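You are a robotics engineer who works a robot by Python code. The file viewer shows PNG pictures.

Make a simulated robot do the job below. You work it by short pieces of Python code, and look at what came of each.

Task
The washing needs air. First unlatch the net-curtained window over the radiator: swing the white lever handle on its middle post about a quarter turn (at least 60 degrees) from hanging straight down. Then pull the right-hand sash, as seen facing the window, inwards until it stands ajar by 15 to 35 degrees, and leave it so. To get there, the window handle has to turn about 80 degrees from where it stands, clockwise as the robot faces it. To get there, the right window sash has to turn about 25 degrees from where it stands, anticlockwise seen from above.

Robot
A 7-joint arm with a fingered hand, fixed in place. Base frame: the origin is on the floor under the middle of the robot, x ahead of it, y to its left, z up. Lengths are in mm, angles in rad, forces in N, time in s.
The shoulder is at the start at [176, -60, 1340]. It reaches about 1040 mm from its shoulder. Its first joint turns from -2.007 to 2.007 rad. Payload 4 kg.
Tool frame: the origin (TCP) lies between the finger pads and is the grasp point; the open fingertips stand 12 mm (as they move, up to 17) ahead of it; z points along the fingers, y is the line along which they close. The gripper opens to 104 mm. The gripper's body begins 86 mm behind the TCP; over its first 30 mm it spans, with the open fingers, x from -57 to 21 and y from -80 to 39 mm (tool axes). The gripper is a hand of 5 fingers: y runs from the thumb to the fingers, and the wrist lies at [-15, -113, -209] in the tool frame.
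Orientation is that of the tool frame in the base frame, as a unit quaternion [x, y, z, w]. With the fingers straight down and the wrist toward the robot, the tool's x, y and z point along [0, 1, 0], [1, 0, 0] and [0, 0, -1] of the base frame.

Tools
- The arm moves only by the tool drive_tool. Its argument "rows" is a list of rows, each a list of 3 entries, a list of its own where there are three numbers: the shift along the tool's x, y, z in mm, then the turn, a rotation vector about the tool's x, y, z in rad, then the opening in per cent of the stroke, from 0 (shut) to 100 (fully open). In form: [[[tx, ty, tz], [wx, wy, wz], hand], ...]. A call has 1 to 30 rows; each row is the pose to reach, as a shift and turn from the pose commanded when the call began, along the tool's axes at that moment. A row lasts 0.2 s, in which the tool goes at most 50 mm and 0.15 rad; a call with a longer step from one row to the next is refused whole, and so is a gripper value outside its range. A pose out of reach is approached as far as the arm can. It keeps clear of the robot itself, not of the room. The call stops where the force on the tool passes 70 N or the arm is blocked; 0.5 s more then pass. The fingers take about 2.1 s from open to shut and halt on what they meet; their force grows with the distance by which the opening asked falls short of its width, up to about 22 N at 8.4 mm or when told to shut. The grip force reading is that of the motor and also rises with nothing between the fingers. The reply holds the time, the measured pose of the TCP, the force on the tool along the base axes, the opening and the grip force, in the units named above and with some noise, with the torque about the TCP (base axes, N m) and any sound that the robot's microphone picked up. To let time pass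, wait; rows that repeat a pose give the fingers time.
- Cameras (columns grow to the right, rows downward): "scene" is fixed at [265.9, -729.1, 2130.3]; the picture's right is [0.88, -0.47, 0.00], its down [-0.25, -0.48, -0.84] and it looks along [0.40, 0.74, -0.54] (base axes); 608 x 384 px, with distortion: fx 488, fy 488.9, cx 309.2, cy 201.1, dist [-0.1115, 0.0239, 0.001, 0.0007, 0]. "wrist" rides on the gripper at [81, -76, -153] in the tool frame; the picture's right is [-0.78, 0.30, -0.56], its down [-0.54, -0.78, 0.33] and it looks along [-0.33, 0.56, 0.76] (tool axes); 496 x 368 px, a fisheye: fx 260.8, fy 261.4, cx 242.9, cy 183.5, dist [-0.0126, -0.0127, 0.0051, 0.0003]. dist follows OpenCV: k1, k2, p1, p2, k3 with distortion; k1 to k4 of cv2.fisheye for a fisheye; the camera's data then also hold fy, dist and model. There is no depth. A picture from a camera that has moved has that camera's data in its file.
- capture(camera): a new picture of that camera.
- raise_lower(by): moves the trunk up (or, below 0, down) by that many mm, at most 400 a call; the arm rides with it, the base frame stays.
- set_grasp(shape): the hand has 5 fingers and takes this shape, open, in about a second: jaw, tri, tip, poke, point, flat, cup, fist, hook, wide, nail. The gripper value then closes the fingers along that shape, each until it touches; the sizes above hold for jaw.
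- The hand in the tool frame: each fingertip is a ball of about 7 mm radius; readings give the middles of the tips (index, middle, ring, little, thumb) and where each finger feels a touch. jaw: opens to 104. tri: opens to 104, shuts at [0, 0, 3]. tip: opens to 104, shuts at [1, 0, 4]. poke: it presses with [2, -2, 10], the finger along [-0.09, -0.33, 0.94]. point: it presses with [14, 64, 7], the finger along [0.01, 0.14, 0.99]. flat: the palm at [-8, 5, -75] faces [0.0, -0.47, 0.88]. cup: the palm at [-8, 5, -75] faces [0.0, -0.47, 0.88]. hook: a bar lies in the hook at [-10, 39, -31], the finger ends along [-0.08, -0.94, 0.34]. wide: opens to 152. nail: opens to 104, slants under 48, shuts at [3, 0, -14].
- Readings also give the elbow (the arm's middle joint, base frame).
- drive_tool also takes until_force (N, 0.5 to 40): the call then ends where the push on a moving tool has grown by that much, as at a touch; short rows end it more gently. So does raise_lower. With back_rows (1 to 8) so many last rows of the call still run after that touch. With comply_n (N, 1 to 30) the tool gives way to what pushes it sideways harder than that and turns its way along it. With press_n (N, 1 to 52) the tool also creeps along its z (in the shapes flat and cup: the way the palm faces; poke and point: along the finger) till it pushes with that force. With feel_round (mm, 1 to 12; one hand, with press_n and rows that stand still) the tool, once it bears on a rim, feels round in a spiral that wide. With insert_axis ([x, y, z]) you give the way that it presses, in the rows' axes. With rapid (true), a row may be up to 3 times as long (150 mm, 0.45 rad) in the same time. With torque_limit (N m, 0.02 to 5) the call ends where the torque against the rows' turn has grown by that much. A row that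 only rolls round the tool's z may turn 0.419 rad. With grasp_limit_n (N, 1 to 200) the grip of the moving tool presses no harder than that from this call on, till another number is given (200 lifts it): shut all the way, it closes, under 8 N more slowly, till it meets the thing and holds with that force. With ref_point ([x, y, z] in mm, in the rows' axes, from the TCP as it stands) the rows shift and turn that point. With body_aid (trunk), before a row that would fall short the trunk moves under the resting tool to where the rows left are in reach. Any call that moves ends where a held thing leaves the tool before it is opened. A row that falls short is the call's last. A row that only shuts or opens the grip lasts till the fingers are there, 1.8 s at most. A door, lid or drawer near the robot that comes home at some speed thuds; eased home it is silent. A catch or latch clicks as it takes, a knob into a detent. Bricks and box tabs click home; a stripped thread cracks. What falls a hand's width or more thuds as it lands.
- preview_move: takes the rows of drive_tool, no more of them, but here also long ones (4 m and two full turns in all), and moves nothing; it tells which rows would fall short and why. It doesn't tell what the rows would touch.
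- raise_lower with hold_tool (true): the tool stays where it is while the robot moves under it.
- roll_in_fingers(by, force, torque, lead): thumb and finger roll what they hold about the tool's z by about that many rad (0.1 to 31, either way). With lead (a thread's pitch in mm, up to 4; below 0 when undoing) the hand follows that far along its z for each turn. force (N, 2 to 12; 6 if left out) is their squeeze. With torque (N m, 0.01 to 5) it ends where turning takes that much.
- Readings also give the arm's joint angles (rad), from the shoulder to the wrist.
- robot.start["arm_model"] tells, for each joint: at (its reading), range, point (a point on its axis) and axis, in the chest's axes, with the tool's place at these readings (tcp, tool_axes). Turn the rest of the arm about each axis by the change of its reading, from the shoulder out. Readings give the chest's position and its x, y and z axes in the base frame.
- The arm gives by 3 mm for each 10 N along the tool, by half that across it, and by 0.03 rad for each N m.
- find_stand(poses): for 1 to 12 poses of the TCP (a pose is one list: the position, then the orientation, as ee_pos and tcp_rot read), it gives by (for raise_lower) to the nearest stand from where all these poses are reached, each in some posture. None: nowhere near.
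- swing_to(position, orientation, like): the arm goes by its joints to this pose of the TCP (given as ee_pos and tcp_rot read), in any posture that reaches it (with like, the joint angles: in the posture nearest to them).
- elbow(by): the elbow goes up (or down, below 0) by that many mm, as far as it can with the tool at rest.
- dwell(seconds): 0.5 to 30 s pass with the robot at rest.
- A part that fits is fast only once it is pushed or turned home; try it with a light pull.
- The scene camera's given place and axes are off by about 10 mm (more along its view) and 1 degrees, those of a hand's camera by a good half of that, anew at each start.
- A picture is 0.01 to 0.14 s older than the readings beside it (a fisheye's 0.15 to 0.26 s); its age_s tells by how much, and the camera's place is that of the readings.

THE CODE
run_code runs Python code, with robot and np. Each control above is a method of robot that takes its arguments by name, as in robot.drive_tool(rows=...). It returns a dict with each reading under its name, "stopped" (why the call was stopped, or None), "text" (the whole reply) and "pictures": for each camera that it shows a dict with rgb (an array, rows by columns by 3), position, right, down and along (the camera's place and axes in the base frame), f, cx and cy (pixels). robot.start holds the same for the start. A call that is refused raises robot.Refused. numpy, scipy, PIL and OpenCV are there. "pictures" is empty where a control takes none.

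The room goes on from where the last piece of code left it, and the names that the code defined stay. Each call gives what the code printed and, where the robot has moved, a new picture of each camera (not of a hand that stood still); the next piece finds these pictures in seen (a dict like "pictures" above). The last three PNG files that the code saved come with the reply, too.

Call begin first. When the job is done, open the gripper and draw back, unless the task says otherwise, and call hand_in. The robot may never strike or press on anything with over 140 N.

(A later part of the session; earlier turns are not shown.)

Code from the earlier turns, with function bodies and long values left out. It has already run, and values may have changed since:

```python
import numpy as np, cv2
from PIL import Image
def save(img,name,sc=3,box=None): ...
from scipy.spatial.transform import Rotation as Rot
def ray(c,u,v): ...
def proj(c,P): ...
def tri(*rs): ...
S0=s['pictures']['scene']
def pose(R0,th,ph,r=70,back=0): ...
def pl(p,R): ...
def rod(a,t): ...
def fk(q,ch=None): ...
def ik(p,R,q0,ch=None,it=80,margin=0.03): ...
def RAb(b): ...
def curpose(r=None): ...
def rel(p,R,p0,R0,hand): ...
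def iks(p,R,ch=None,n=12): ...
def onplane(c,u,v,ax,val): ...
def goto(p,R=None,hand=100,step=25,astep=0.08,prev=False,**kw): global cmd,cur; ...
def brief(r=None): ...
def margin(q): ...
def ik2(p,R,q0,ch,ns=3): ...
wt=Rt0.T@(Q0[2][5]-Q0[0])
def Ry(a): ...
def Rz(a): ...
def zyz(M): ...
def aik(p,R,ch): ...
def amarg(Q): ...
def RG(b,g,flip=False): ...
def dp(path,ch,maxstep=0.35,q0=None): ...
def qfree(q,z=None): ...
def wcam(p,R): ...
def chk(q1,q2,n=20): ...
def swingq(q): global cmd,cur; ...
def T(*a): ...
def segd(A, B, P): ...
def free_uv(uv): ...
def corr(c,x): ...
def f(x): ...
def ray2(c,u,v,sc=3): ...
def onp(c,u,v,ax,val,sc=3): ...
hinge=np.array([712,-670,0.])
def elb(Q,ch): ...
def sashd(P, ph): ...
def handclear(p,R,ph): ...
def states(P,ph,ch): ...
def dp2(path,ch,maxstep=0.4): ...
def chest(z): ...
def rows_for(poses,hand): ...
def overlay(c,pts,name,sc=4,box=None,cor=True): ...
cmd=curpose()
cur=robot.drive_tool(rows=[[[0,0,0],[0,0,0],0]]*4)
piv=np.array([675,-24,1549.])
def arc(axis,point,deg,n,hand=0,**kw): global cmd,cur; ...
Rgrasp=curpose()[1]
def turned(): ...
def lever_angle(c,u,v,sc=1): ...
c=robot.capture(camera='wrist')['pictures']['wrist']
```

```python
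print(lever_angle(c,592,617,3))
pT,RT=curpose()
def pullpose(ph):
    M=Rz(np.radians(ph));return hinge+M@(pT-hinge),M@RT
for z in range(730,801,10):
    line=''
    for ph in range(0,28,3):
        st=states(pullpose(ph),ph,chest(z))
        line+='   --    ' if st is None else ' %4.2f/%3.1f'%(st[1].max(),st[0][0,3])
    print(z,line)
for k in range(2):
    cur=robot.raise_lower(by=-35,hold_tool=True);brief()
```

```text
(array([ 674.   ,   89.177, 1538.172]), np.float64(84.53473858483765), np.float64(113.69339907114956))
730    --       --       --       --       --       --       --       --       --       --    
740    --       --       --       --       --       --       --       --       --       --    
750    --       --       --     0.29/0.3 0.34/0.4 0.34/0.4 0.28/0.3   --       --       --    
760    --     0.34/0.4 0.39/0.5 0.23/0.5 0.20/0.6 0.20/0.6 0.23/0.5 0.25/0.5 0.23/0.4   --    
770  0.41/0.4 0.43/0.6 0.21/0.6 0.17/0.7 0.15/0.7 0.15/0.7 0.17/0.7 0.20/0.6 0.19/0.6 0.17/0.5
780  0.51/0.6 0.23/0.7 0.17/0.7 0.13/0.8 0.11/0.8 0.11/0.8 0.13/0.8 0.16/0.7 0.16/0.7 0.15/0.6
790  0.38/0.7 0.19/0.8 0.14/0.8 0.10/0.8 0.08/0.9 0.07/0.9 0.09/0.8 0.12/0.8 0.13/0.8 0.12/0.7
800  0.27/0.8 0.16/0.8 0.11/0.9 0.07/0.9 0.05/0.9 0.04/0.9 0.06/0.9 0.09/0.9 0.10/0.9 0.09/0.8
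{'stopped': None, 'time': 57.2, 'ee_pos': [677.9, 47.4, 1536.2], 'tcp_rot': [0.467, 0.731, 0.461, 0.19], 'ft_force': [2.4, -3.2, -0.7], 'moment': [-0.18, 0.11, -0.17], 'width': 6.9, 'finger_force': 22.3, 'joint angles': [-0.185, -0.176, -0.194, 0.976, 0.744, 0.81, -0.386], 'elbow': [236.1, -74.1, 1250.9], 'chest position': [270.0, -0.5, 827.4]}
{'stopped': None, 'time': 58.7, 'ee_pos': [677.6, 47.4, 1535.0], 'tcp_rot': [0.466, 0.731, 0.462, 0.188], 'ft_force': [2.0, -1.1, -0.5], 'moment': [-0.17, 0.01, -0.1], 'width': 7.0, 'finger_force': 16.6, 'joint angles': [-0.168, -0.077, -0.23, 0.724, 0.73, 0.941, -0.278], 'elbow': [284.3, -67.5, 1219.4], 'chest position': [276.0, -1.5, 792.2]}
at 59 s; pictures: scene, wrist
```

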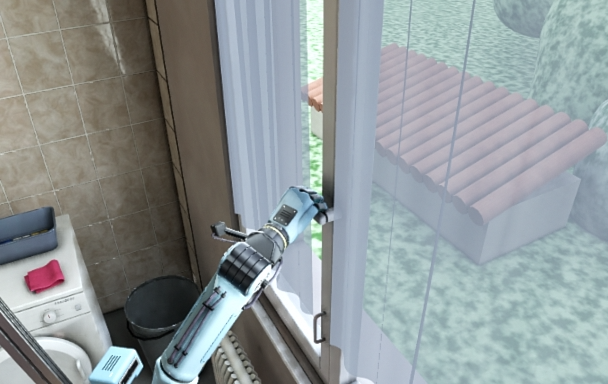

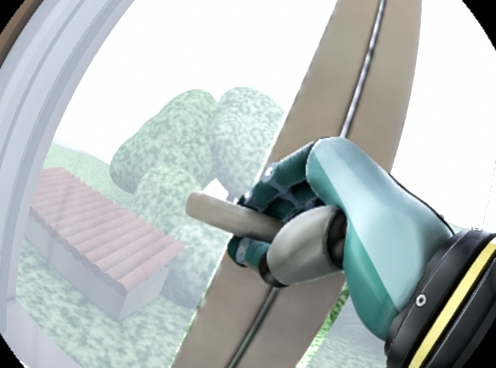

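```python
cur=robot.raise_lower(by=-12,hold_tool=True);brief()
print(arc([0,0,1],hinge,25,25,prev=True))
Rshut=curpose()[1];pshut=curpose()[0]
arc([0,0,1],hinge,3,8,until_force=30);print(cur['text'])
```

```text
{'stopped': None, 'time': 59.8, 'ee_pos': [677.8, 47.3, 1535.0], 'tcp_rot': [0.465, 0.731, 0.462, 0.191], 'ft_force': [1.4, -0.7, 1.1], 'moment': [-0.24, 0.07, -0.11], 'width': 6.3, 'finger_force': 22.3, 'joint angles': [-0.147, -0.024, -0.25, 0.604, 0.744, 1.004, -0.236], 'elbow': [304.6, -67.0, 1207.2], 'chest position': [278.2, 0.8, 780.7]}
every row is in reach
fingertips at the last pose, as now bent (base frame): [[378.0, -26.0, 1545.0], [386.0, -40.0, 1532.0], [401.0, -49.0, 1533.0], [408.0, -67.0, 1539.0], [375.0, -37.0, 1526.0]]
time: 61.9
ee_pos: [640.1, 44.4, 1535.6]
tcp_rot: [0.445, 0.743, 0.467, 0.18]
ft_force: [0.9, -1.9, 0.6]
moment: [-0.27, -0.03, -0.12]
width: 5.6
finger_force: 21.6
shape: jaw
fingertips: [[6.2, 12.3, 2.7], [-10.9, -2.1, 0.2], [-26.9, 2.1, 0.8], [-43.0, 4.4, -12.7], [1.1, -7.7, 2.1]]
touch: [[8.8, 14.5, -6.8], [-9.4, 14.3, -18.4], -, [-53.8, 13.1, -37.0], [0.3, -11.4, -19.1]]
joint angles: [-0.155, -0.103, -0.265, 0.689, 0.808, 1.028, -0.29]
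elbow: [271.6, -70.9, 1207.9]
joints allow a turn about the tool's z of: [0.698, -0.349]
trunk travel left (down, up): [-315.0, 595.0]
chest position: [278.1, 0.8, 780.7]
chest axes: [[1.0, 0.0, -0.0009], [0.0, 1.0, 0.0003], [0.0009, -0.0003, 1.0]]
at 62 s; pictures: scene, wrist
```

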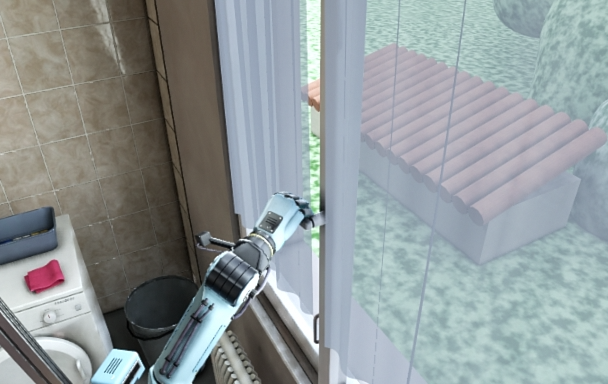

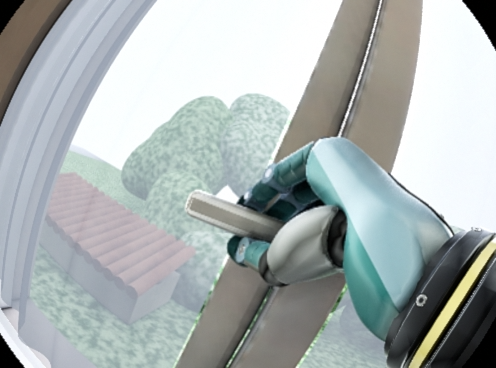

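```python
def sash():
    return np.degrees(Rot.from_matrix(curpose()[1]@Rshut.T).as_rotvec())[2]
for k in range(2):
    arc([0,0,1],hinge,5,12,until_force=18);brief();print(sash(),'out of reach' in cur['text'])
    if cur['stopped'] or 'out of reach' in cur['text']:break
print(cur['text'])
```

```text
{'stopped': None, 'time': 64.9, 'ee_pos': [577.0, 34.5, 1535.4], 'tcp_rot': [0.413, 0.762, 0.473, 0.158], 'ft_force': [0.8, -3.9, 3.2], 'moment': [-0.24, -0.09, -0.11], 'width': 5.6, 'finger_force': 21.7, 'joint angles': [-0.188, -0.202, -0.321, 0.761, 0.894, 1.112, -0.33], 'elbow': [232.4, -79.6, 1205.4], 'chest position': [278.1, 0.6, 780.8]}
8.000344948465774 False
{'stopped': None, 'time': 68.3, 'ee_pos': [517.3, 19.0, 1535.7], 'tcp_rot': [0.379, 0.778, 0.481, 0.141], 'ft_force': [1.9, -2.1, 3.9], 'moment': [-0.4, -0.14, -0.07], 'width': 5.9, 'finger_force': 21.6, 'joint angles': [-0.251, -0.279, -0.405, 0.792, 0.967, 1.21, -0.354], 'elbow': [201.4, -95.2, 1201.9], 'chest position': [278.0, 0.7, 780.8]}
12.793484041577502 False
time: 68.3
ee_pos: [517.3, 19.0, 1535.7]
tcp_rot: [0.379, 0.778, 0.481, 0.141]
ft_force: [1.9, -2.1, 3.9]
moment: [-0.4, -0.14, -0.07]
width: 5.9
finger_force: 21.6
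shape: jaw
fingertips: [[6.2, 10.2, 2.2], [-10.0, -2.0, 0.9], [-26.9, 2.1, 0.8], [-43.2, 5.3, -12.0], [1.1, -7.7, 2.1]]
touch: [[8.7, 15.0, -7.4], [-7.8, 14.1, -18.5], -, [-54.0, 13.8, -38.6], [1.3, -12.5, -19.4]]
joint angles: [-0.251, -0.279, -0.405, 0.792, 0.967, 1.21, -0.354]
elbow: [201.4, -95.2, 1201.9]
joints allow a turn about the tool's z of: [0.873, -0.524]
trunk travel left (down, up): [-315.0, 595.0]
chest position: [278.0, 0.7, 780.8]
chest axes: [[1.0, 0.0, -0.0007], [0.0, 1.0, 0.0004], [0.0007, -0.0004, 1.0]]
at 68 s; pictures: scene, wrist
```

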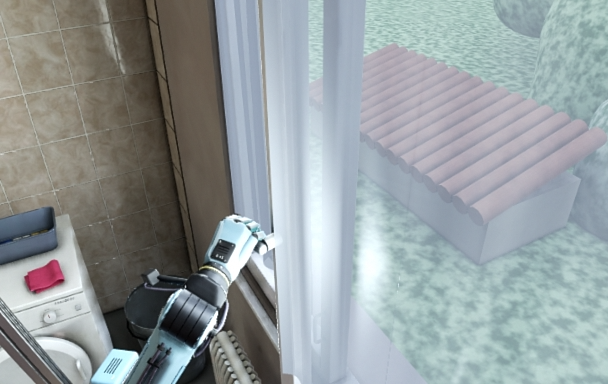

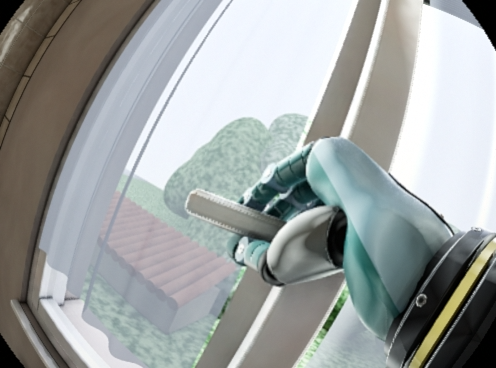

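```python
cur=robot.raise_lower(by=-12,hold_tool=True);brief()
print(arc([0,0,1],hinge,12,24,prev=True))
for k in range(2):
    arc([0,0,1],hinge,3.5,10,until_force=15);brief();print(sash(),'out of reach' in cur['text'])
    if cur['stopped'] or 'out of reach' in cur['text']:break
print(cur['text'])
```

```text
{'stopped': None, 'time': 70.5, 'ee_pos': [517.1, 19.1, 1535.7], 'tcp_rot': [0.379, 0.778, 0.482, 0.139], 'ft_force': [0.2, -1.6, 3.6], 'moment': [-0.35, -0.17, -0.15], 'width': 5.9, 'finger_force': 21.9, 'joint angles': [-0.255, -0.227, -0.464, 0.675, 1.005, 1.264, -0.305], 'elbow': [227.6, -93.4, 1189.6], 'chest position': [280.6, -0.5, 767.5]}
every row is in reach
fingertips at the last pose, as now bent (base frame): [[379.0, -27.0, 1544.0], [387.0, -43.0, 1531.0], [402.0, -50.0, 1533.0], [408.0, -69.0, 1539.0], [375.0, -38.0, 1528.0]]
{'stopped': None, 'time': 73.3, 'ee_pos': [474.9, 6.2, 1534.8], 'tcp_rot': [0.355, 0.789, 0.486, 0.125], 'ft_force': [1.4, -2.8, 3.2], 'moment': [-0.28, -0.14, -0.12], 'width': 6.0, 'finger_force': 21.7, 'joint angles': [-0.314, -0.267, -0.541, 0.665, 1.052, 1.342, -0.297], 'elbow': [210.4, -104.4, 1189.3], 'chest position': [280.6, -0.6, 767.5]}
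16.37276190818973 False
{'stopped': None, 'time': 75.8, 'ee_pos': [435.5, -11.3, 1536.3], 'tcp_rot': [0.329, 0.799, 0.491, 0.111], 'ft_force': [0.4, -0.6, 3.8], 'moment': [-0.32, -0.21, -0.15], 'width': 6.0, 'finger_force': 21.3, 'joint angles': [-0.389, -0.304, -0.621, 0.646, 1.091, 1.414, -0.288], 'elbow': [202.6, -115.8, 1183.2], 'chest position': [280.6, -0.5, 767.5]}
19.98131318725014 False
time: 75.8
ee_pos: [435.5, -11.3, 1536.3]
tcp_rot: [0.329, 0.799, 0.491, 0.111]
ft_force: [0.4, -0.6, 3.8]
moment: [-0.32, -0.21, -0.15]
width: 6.0
finger_force: 21.3
shape: jaw
fingertips: [[5.8, 9.6, 2.4], [-9.7, -3.6, 0.8], [-26.9, 2.1, 0.8], [-41.5, 4.5, -13.4], [-0.3, -7.8, 1.0]]
touch: [[9.2, 15.2, -9.5], [-7.6, 14.2, -18.4], -, [-53.8, 14.3, -37.8], [2.2, -12.4, -20.5]]
joint angles: [-0.389, -0.304, -0.621, 0.646, 1.091, 1.414, -0.288]
elbow: [202.6, -115.8, 1183.2]
joints allow a turn about the tool's z of: [0.698, -0.349]
trunk travel left (down, up): [-303.0, 607.0]
chest position: [280.6, -0.5, 767.5]
chest axes: [[1.0, 0.0, -0.0007], [0.0, 1.0, 0.0004], [0.0007, -0.0004, 1.0]]
at 76 s; pictures: scene, wrist
```

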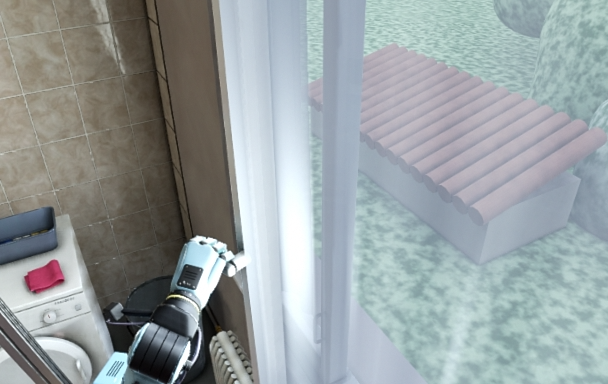

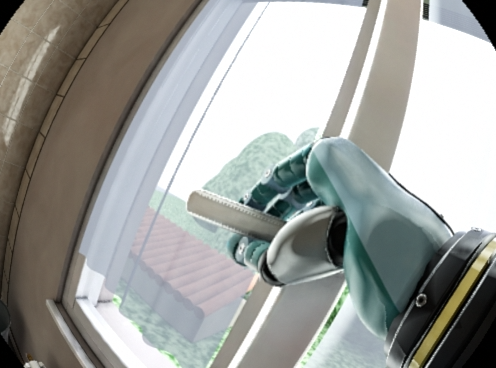

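```python
p1,R1=curpose();cmd=(p1,R1)
def after(d): 
    M=Rz(np.radians(d));return hinge+M@(p1-hinge),M@R1
for d in (2,3,4.5):
    seq=[after(x) for x in np.linspace(0.5,d,8)]
    p2,R2=seq[-1]
    dep=R2@np.array([-np.sin(np.radians(35)),0,np.cos(np.radians(35))])
    w=p2+R2@wt
    s1=seq+[(p2-dep*k,R2) for k in (10,20,30,40,50,60)]
    s2=seq+[(w+Rz(np.radians(a))@(p2-w),Rz(np.radians(a))@R2) for a in range(4,41,4)]
    print(d,dep,w)
    print(' back:',robot.preview_move(rows=rows_for(s1,0))['text'].split('\n')[0])
    print(' yaw:',robot.preview_move(rows=rows_for(s2,0))['text'].split('\n')[0])
```

```text
2 [ 0.837  0.248 -0.488] [ 278.82  -218.74  1539.963]
 back: would fall short: row 12, 13, 14 (row 12: the arm is stretched; short by 7.0 mm and 0.0 rad; the last pose is in reach with the trunk moved by 100.0 mm; with body_aid the robot looks for a place from which the rows are in reach)
 yaw: every row is in reach
3 [ 0.833  0.263 -0.488] [ 271.011 -226.368 1539.963]
 back: would fall short: row 12, 13, 14 (row 12: the arm is stretched; short by 11.0 mm and 0.0 rad; the last pose is in reach with the trunk moved by 100.0 mm; with body_aid the robot looks for a place from which the rows are in reach)
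 yaw: every row is in reach
4.5 [ 0.825  0.284 -0.488] [ 259.549 -238.064 1539.963]
 back: would fall short: row 11, 12, 13, 14 (row 11: the arm is stretched; short by 6.0 mm and 0.017 rad; the last pose is in reach with the trunk moved by 100.0 mm; with body_aid the robot looks for a place from which the rows are in reach)
 yaw: every row is in reach
at 77 s; pictures: scene, wrist
```

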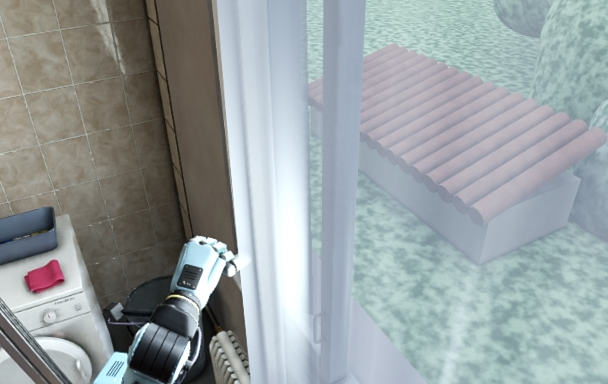

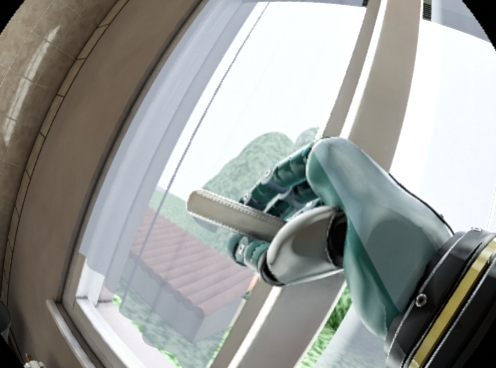

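```python
arc([0,0,1],hinge,4.2,14,until_force=12);print(cur['text']);print(sash())
```

```text
time: 80.5
ee_pos: [387.9, -32.7, 1535.9]
tcp_rot: [0.301, 0.809, 0.496, 0.092]
ft_force: [0.8, -2.0, 3.4]
moment: [-0.18, -0.18, -0.12]
width: 5.0
finger_force: 22.2
shape: jaw
fingertips: [[5.8, 9.6, 2.4], [-10.6, -4.0, 0.5], [-27.3, 1.8, 1.0], [-42.9, 3.2, -13.1], [-0.3, -7.8, 1.0]]
touch: [[9.2, 14.3, -8.9], [-15.9, 13.8, -16.7], -, [-54.4, 14.1, -38.9], [0.8, -13.0, -21.2]]
joint angles: [-0.487, -0.321, -0.766, 0.562, 1.176, 1.524, -0.236]
elbow: [198.3, -134.9, 1179.7]
joints allow a turn about the tool's z of: [0.524, -0.349]
trunk travel left (down, up): [-303.0, 607.0]
chest position: [280.7, -0.6, 767.1]
chest axes: [[1.0, 0.0, -0.0007], [0.0, 1.0, 0.0005], [0.0007, -0.0005, 1.0]]
24.054809110816873
at 81 s; pictures: scene, wrist
```

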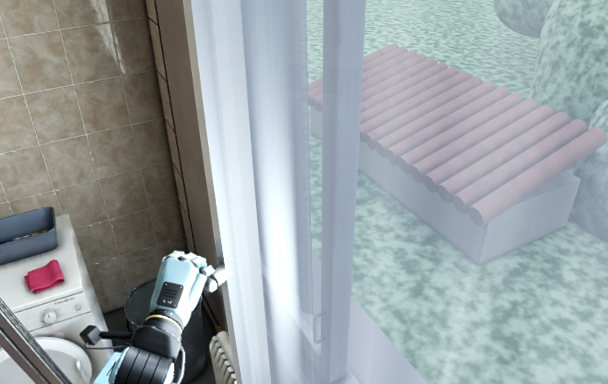

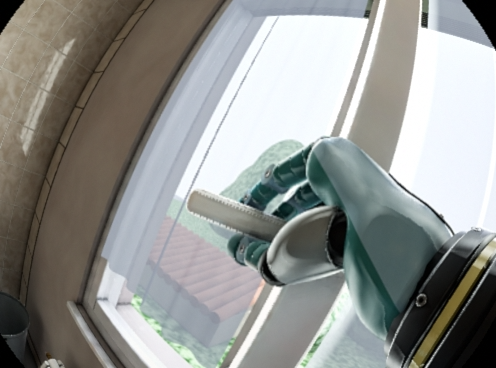

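```python
Sh_hold=seen['scene']
cur=robot.drive_tool(rows=[[[0,0,0],[0,0,0],h] for h in (10,20,30,40,48,48)]);print(cur['text'])
cmd=curpose();p2,R2=cmd
dep=R2@np.array([-np.sin(np.radians(35)),0,np.cos(np.radians(35))])
p3=p2-dep*15;w=p3+R2@wt
ret=[(p2-dep*k,R2) for k in (4,8,12,15)]+[(w+rod(R2[:,1],np.radians(a))@(p3-w),rod(R2[:,1],np.radians(a))@R2) for a in np.arange(1.5,31,1.5)]
print(robot.preview_move(rows=rows_for(ret,48))['text'])
```

```text
time: 85.0
ee_pos: [385.8, -31.9, 1536.0]
tcp_rot: [0.301, 0.809, 0.497, 0.092]
ft_force: [-0.1, 1.0, -0.7]
mean force: [0.12, -0.05, -0.53]
moment: [0.0, -0.01, -0.02]
width: 48.2
finger_force: 0.0
shape: jaw
fingertips: [[6.7, 32.8, 3.7], [-11.5, 31.9, 3.3], [-27.4, 32.3, 0.1], [-41.6, 34.2, -11.4], [0.0, -32.0, 2.4]]
joint angles: [-0.487, -0.323, -0.764, 0.564, 1.176, 1.524, -0.236]
elbow: [200.1, -134.3, 1178.0]
joints allow a turn about the tool's z of: [0.524, -0.349]
trunk travel left (down, up): [-303.0, 607.0]
chest position: [280.7, -0.5, 767.1]
chest axes: [[1.0, 0.0, -0.0007], [0.0, 1.0, 0.0005], [0.0007, -0.0005, 1.0]]
every row is in reach
fingertips at the last pose, as now bent (base frame): [[284.0, 11.0, 1605.0], [299.0, 9.0, 1598.0], [315.0, 3.0, 1593.0], [329.0, -9.0, 1594.0], [264.0, -12.0, 1548.0]]
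at 85 s; pictures: scene, wrist
```

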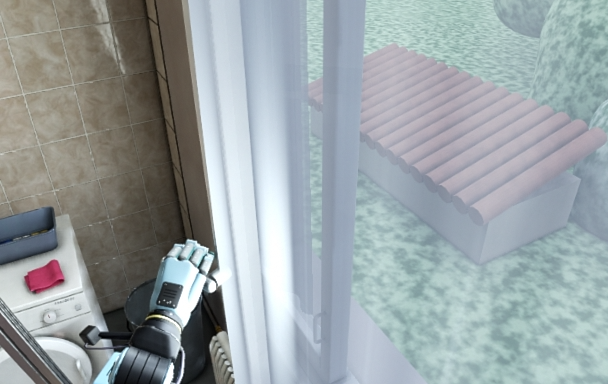

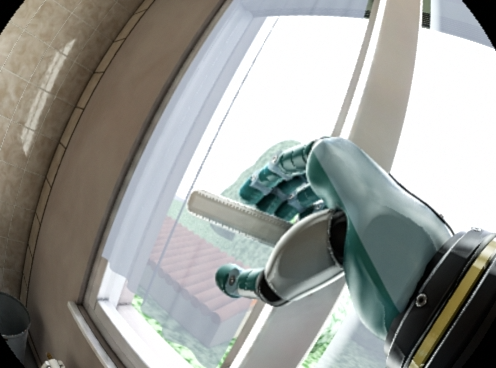

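```python
cur=robot.drive_tool(rows=rows_for(ret,48),until_force=4);print(cur['text']);cmd=curpose()
c=robot.capture(camera='wrist')['pictures']['wrist'];save(c['rgb'],'b.png',3)
```

```text
time: 90.8
ee_pos: [276.2, -4.7, 1576.2]
tcp_rot: [0.164, 0.805, 0.556, -0.124]
ft_force: [0.1, 0.4, -0.2]
moment: [0.0, 0.01, 0.02]
width: 48.5
finger_force: 0.1
shape: jaw
fingertips: [[6.7, 32.8, 3.7], [-11.5, 31.9, 3.3], [-27.4, 32.3, 0.1], [-41.6, 34.2, -11.4], [0.0, -32.0, 2.4]]
joint angles: [-0.796, -0.318, -0.794, 0.38, 1.319, 1.511, 0.195]
elbow: [226.6, -156.4, 1182.4]
joints allow a turn about the tool's z of: [0.0, -0.524]
trunk travel left (down, up): [-303.0, 607.0]
chest position: [280.7, -0.6, 767.1]
chest axes: [[1.0, 0.0, -0.0007], [0.0, 1.0, 0.0005], [0.0007, -0.0005, 1.0]]
at 91 s; pictures: scene, wrist, b.png
```

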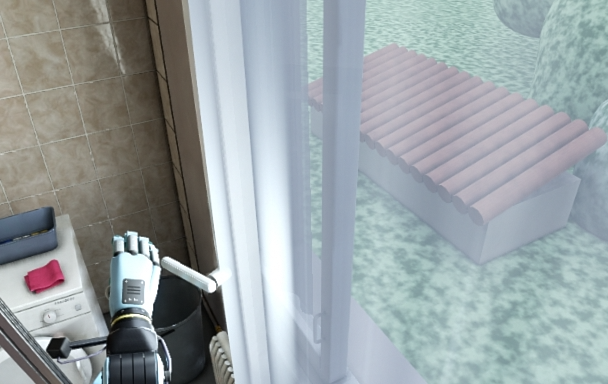

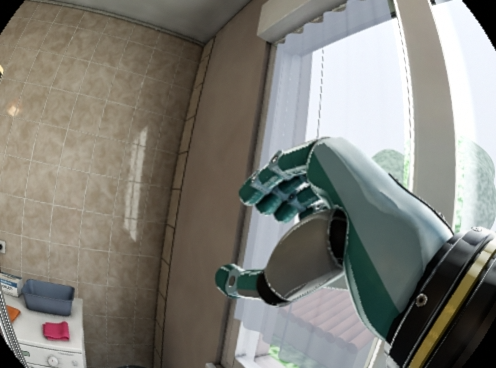

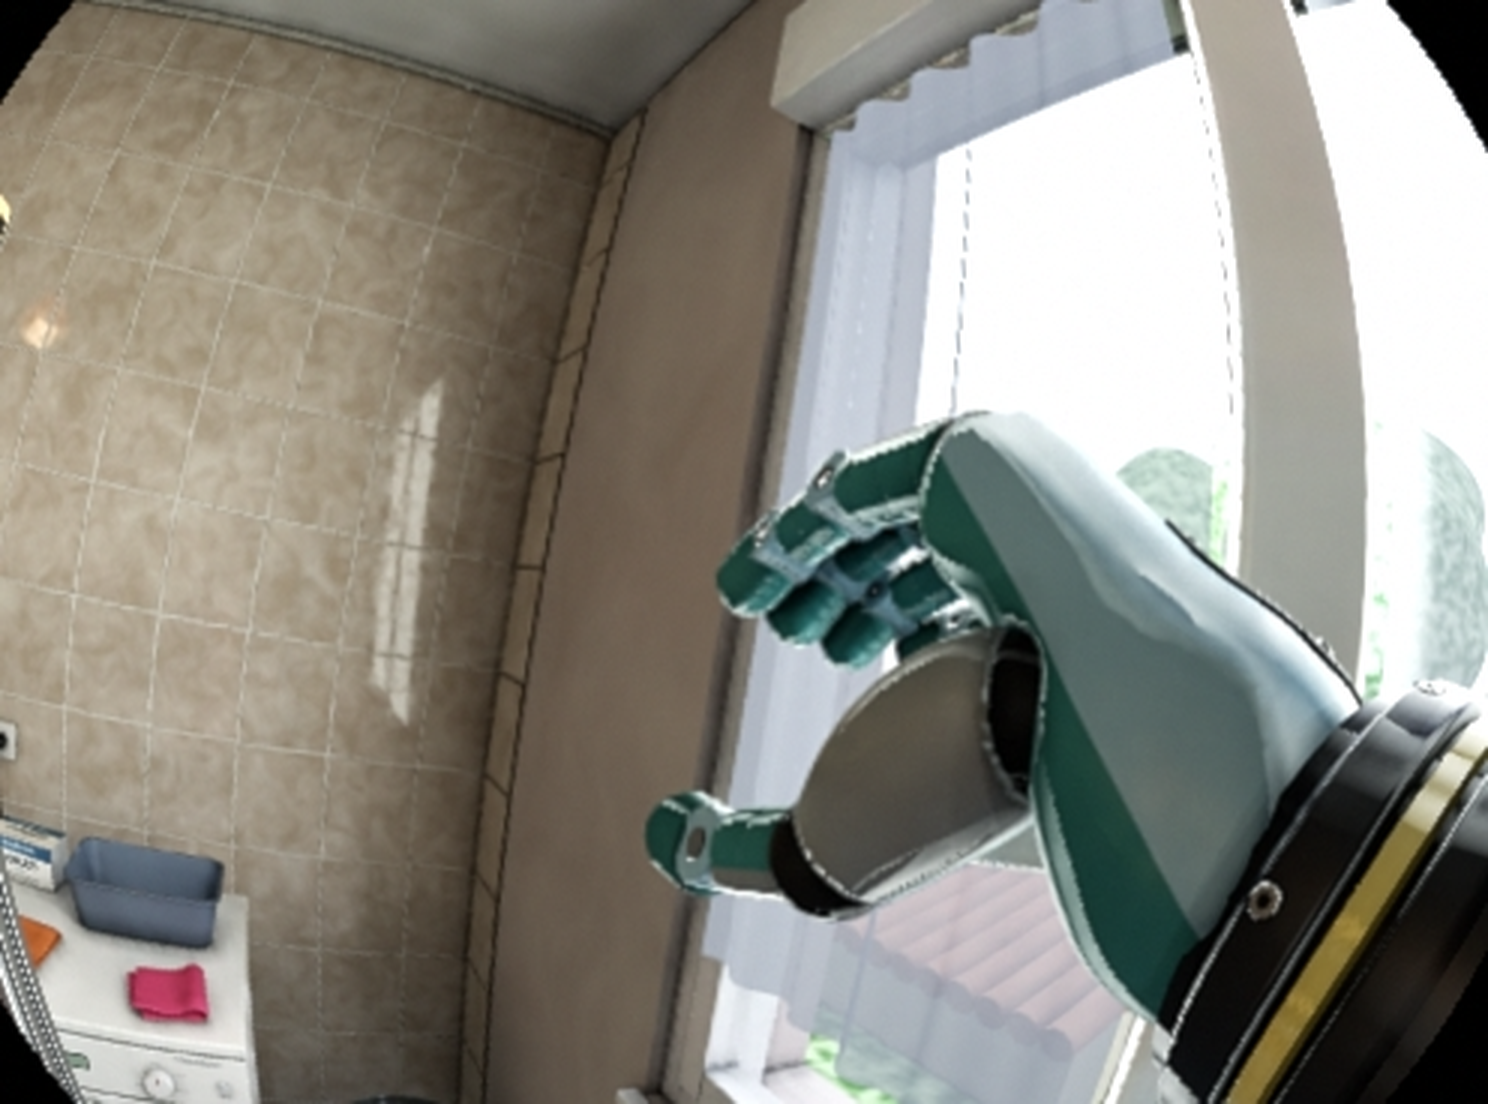

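```python
cur=robot.raise_lower(by=130,until_force=6);brief()
cur=robot.drive_tool(rows=[[[0,0,0],[0,0,0],100]]);brief()
Sa=robot.capture(camera='scene')['pictures']['scene']
cur=robot.dwell(seconds=8);brief()
Sb=robot.capture(camera='scene')['pictures']['scene']
def lev(ph,th):
    M=Rz(np.radians(ph));Rx=rod(np.array([1.,0,0]),np.radians(th))
    return np.array([hinge+M@(piv+Rx@np.array([0,0,-r])-hinge) for r in (-8,112)])
off=np.array([[260+372/6-.5,180+210/6-.5],[260+372/6-.5,180+485/6-.5]])-proj(S0,lev(0,0));print('offset',off)
sc=8;box=(130,220,270,320)
im=np.array(Image.fromarray(Sb['rgb']).crop(box).resize((140*sc,100*sc),Image.LANCZOS))
for ph,col in ((15,(0,0,255)),(24,(255,0,0)),(35,(0,160,0))):
    for u,v in proj(Sb,lev(ph,84))+off.mean(0): cv2.circle(im,(int((u+.5-box[0])*sc),int((v+.5-box[1])*sc)),7,col,2)
Image.fromarray(im).save('a.png')
print(np.abs(Sa['rgb'].astype(int)-Sb['rgb'])[240:300,150:260].mean())
```

```text
{'stopped': None, 'time': 99.8, 'ee_pos': [276.3, -4.4, 1707.1], 'tcp_rot': [0.164, 0.805, 0.556, -0.124], 'ft_force': [-0.3, 0.3, -0.1], 'moment': [-0.06, -0.02, 0.0], 'width': 48.5, 'finger_force': 0.0, 'joint angles': [-0.857, -0.305, -0.833, 0.398, 1.304, 1.499, 0.159], 'elbow': [212.1, -156.5, 1312.6], 'chest position': [257.5, -0.2, 896.8]}
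{'stopped': None, 'time': 101.3, 'ee_pos': [276.3, -4.2, 1707.2], 'tcp_rot': [0.164, 0.805, 0.556, -0.124], 'ft_force': [-0.9, 0.0, 0.5], 'moment': [-0.01, 0.01, 0.01], 'width': 99.6, 'finger_force': 0.0, 'joint angles': [-0.857, -0.305, -0.833, 0.398, 1.304, 1.499, 0.159], 'elbow': [212.1, -156.5, 1312.6], 'chest position': [257.5, -0.2, 896.8]}
{'stopped': None, 'time': 109.3, 'ee_pos': [276.3, -4.2, 1707.2], 'tcp_rot': [0.164, 0.805, 0.556, -0.124], 'ft_force': [-0.2, 0.1, 0.6], 'moment': [0.03, 0.0, 0.02], 'width': 99.6, 'finger_force': 0.0, 'joint angles': [-0.857, -0.305, -0.833, 0.398, 1.304, 1.499, 0.159], 'elbow': [212.1, -156.5, 1312.6], 'chest position': [257.5, -0.2, 896.8]}
offset [[-2.036 -6.942]
 [-1.142 -6.297]]
0.7918181818181819
at 109 s; pictures: scene, wrist, a.png
```

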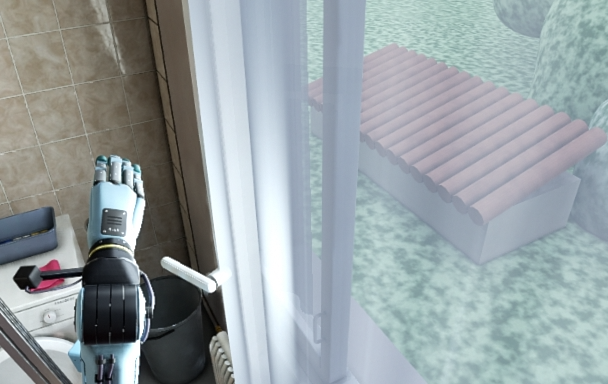

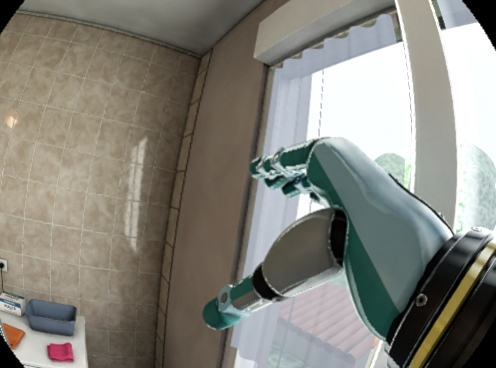

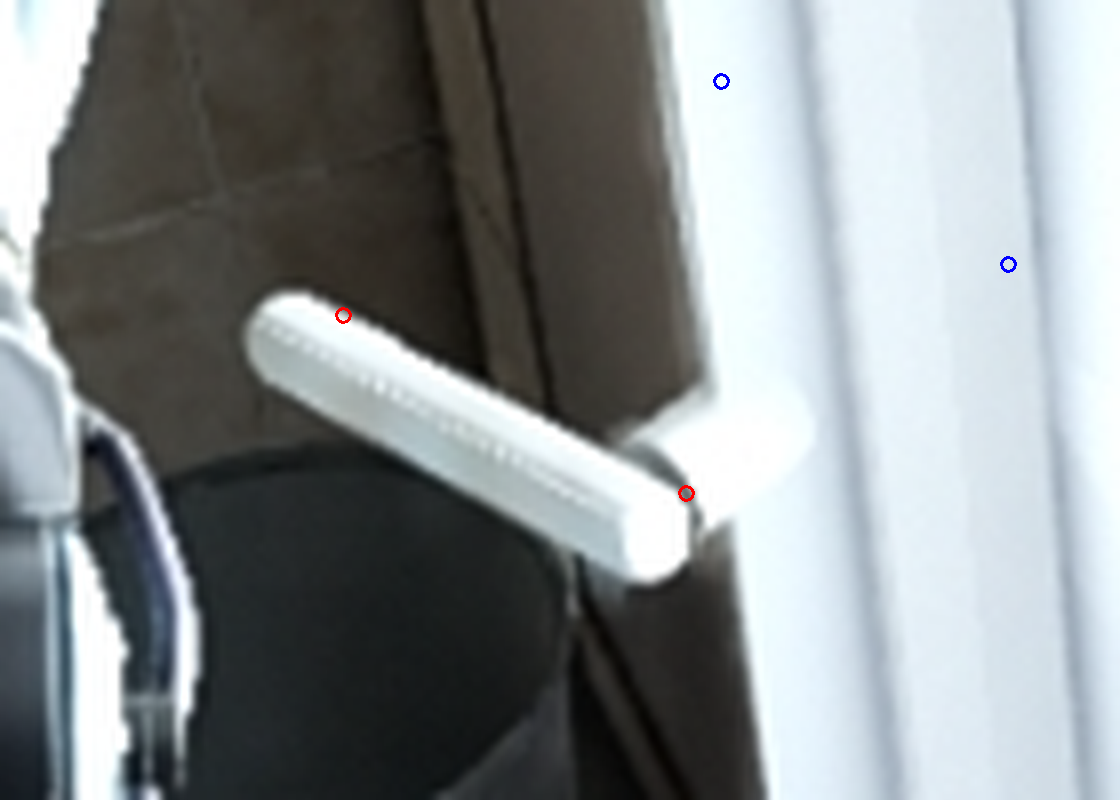

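Request:
hand_in()

```text
Handed in.
```

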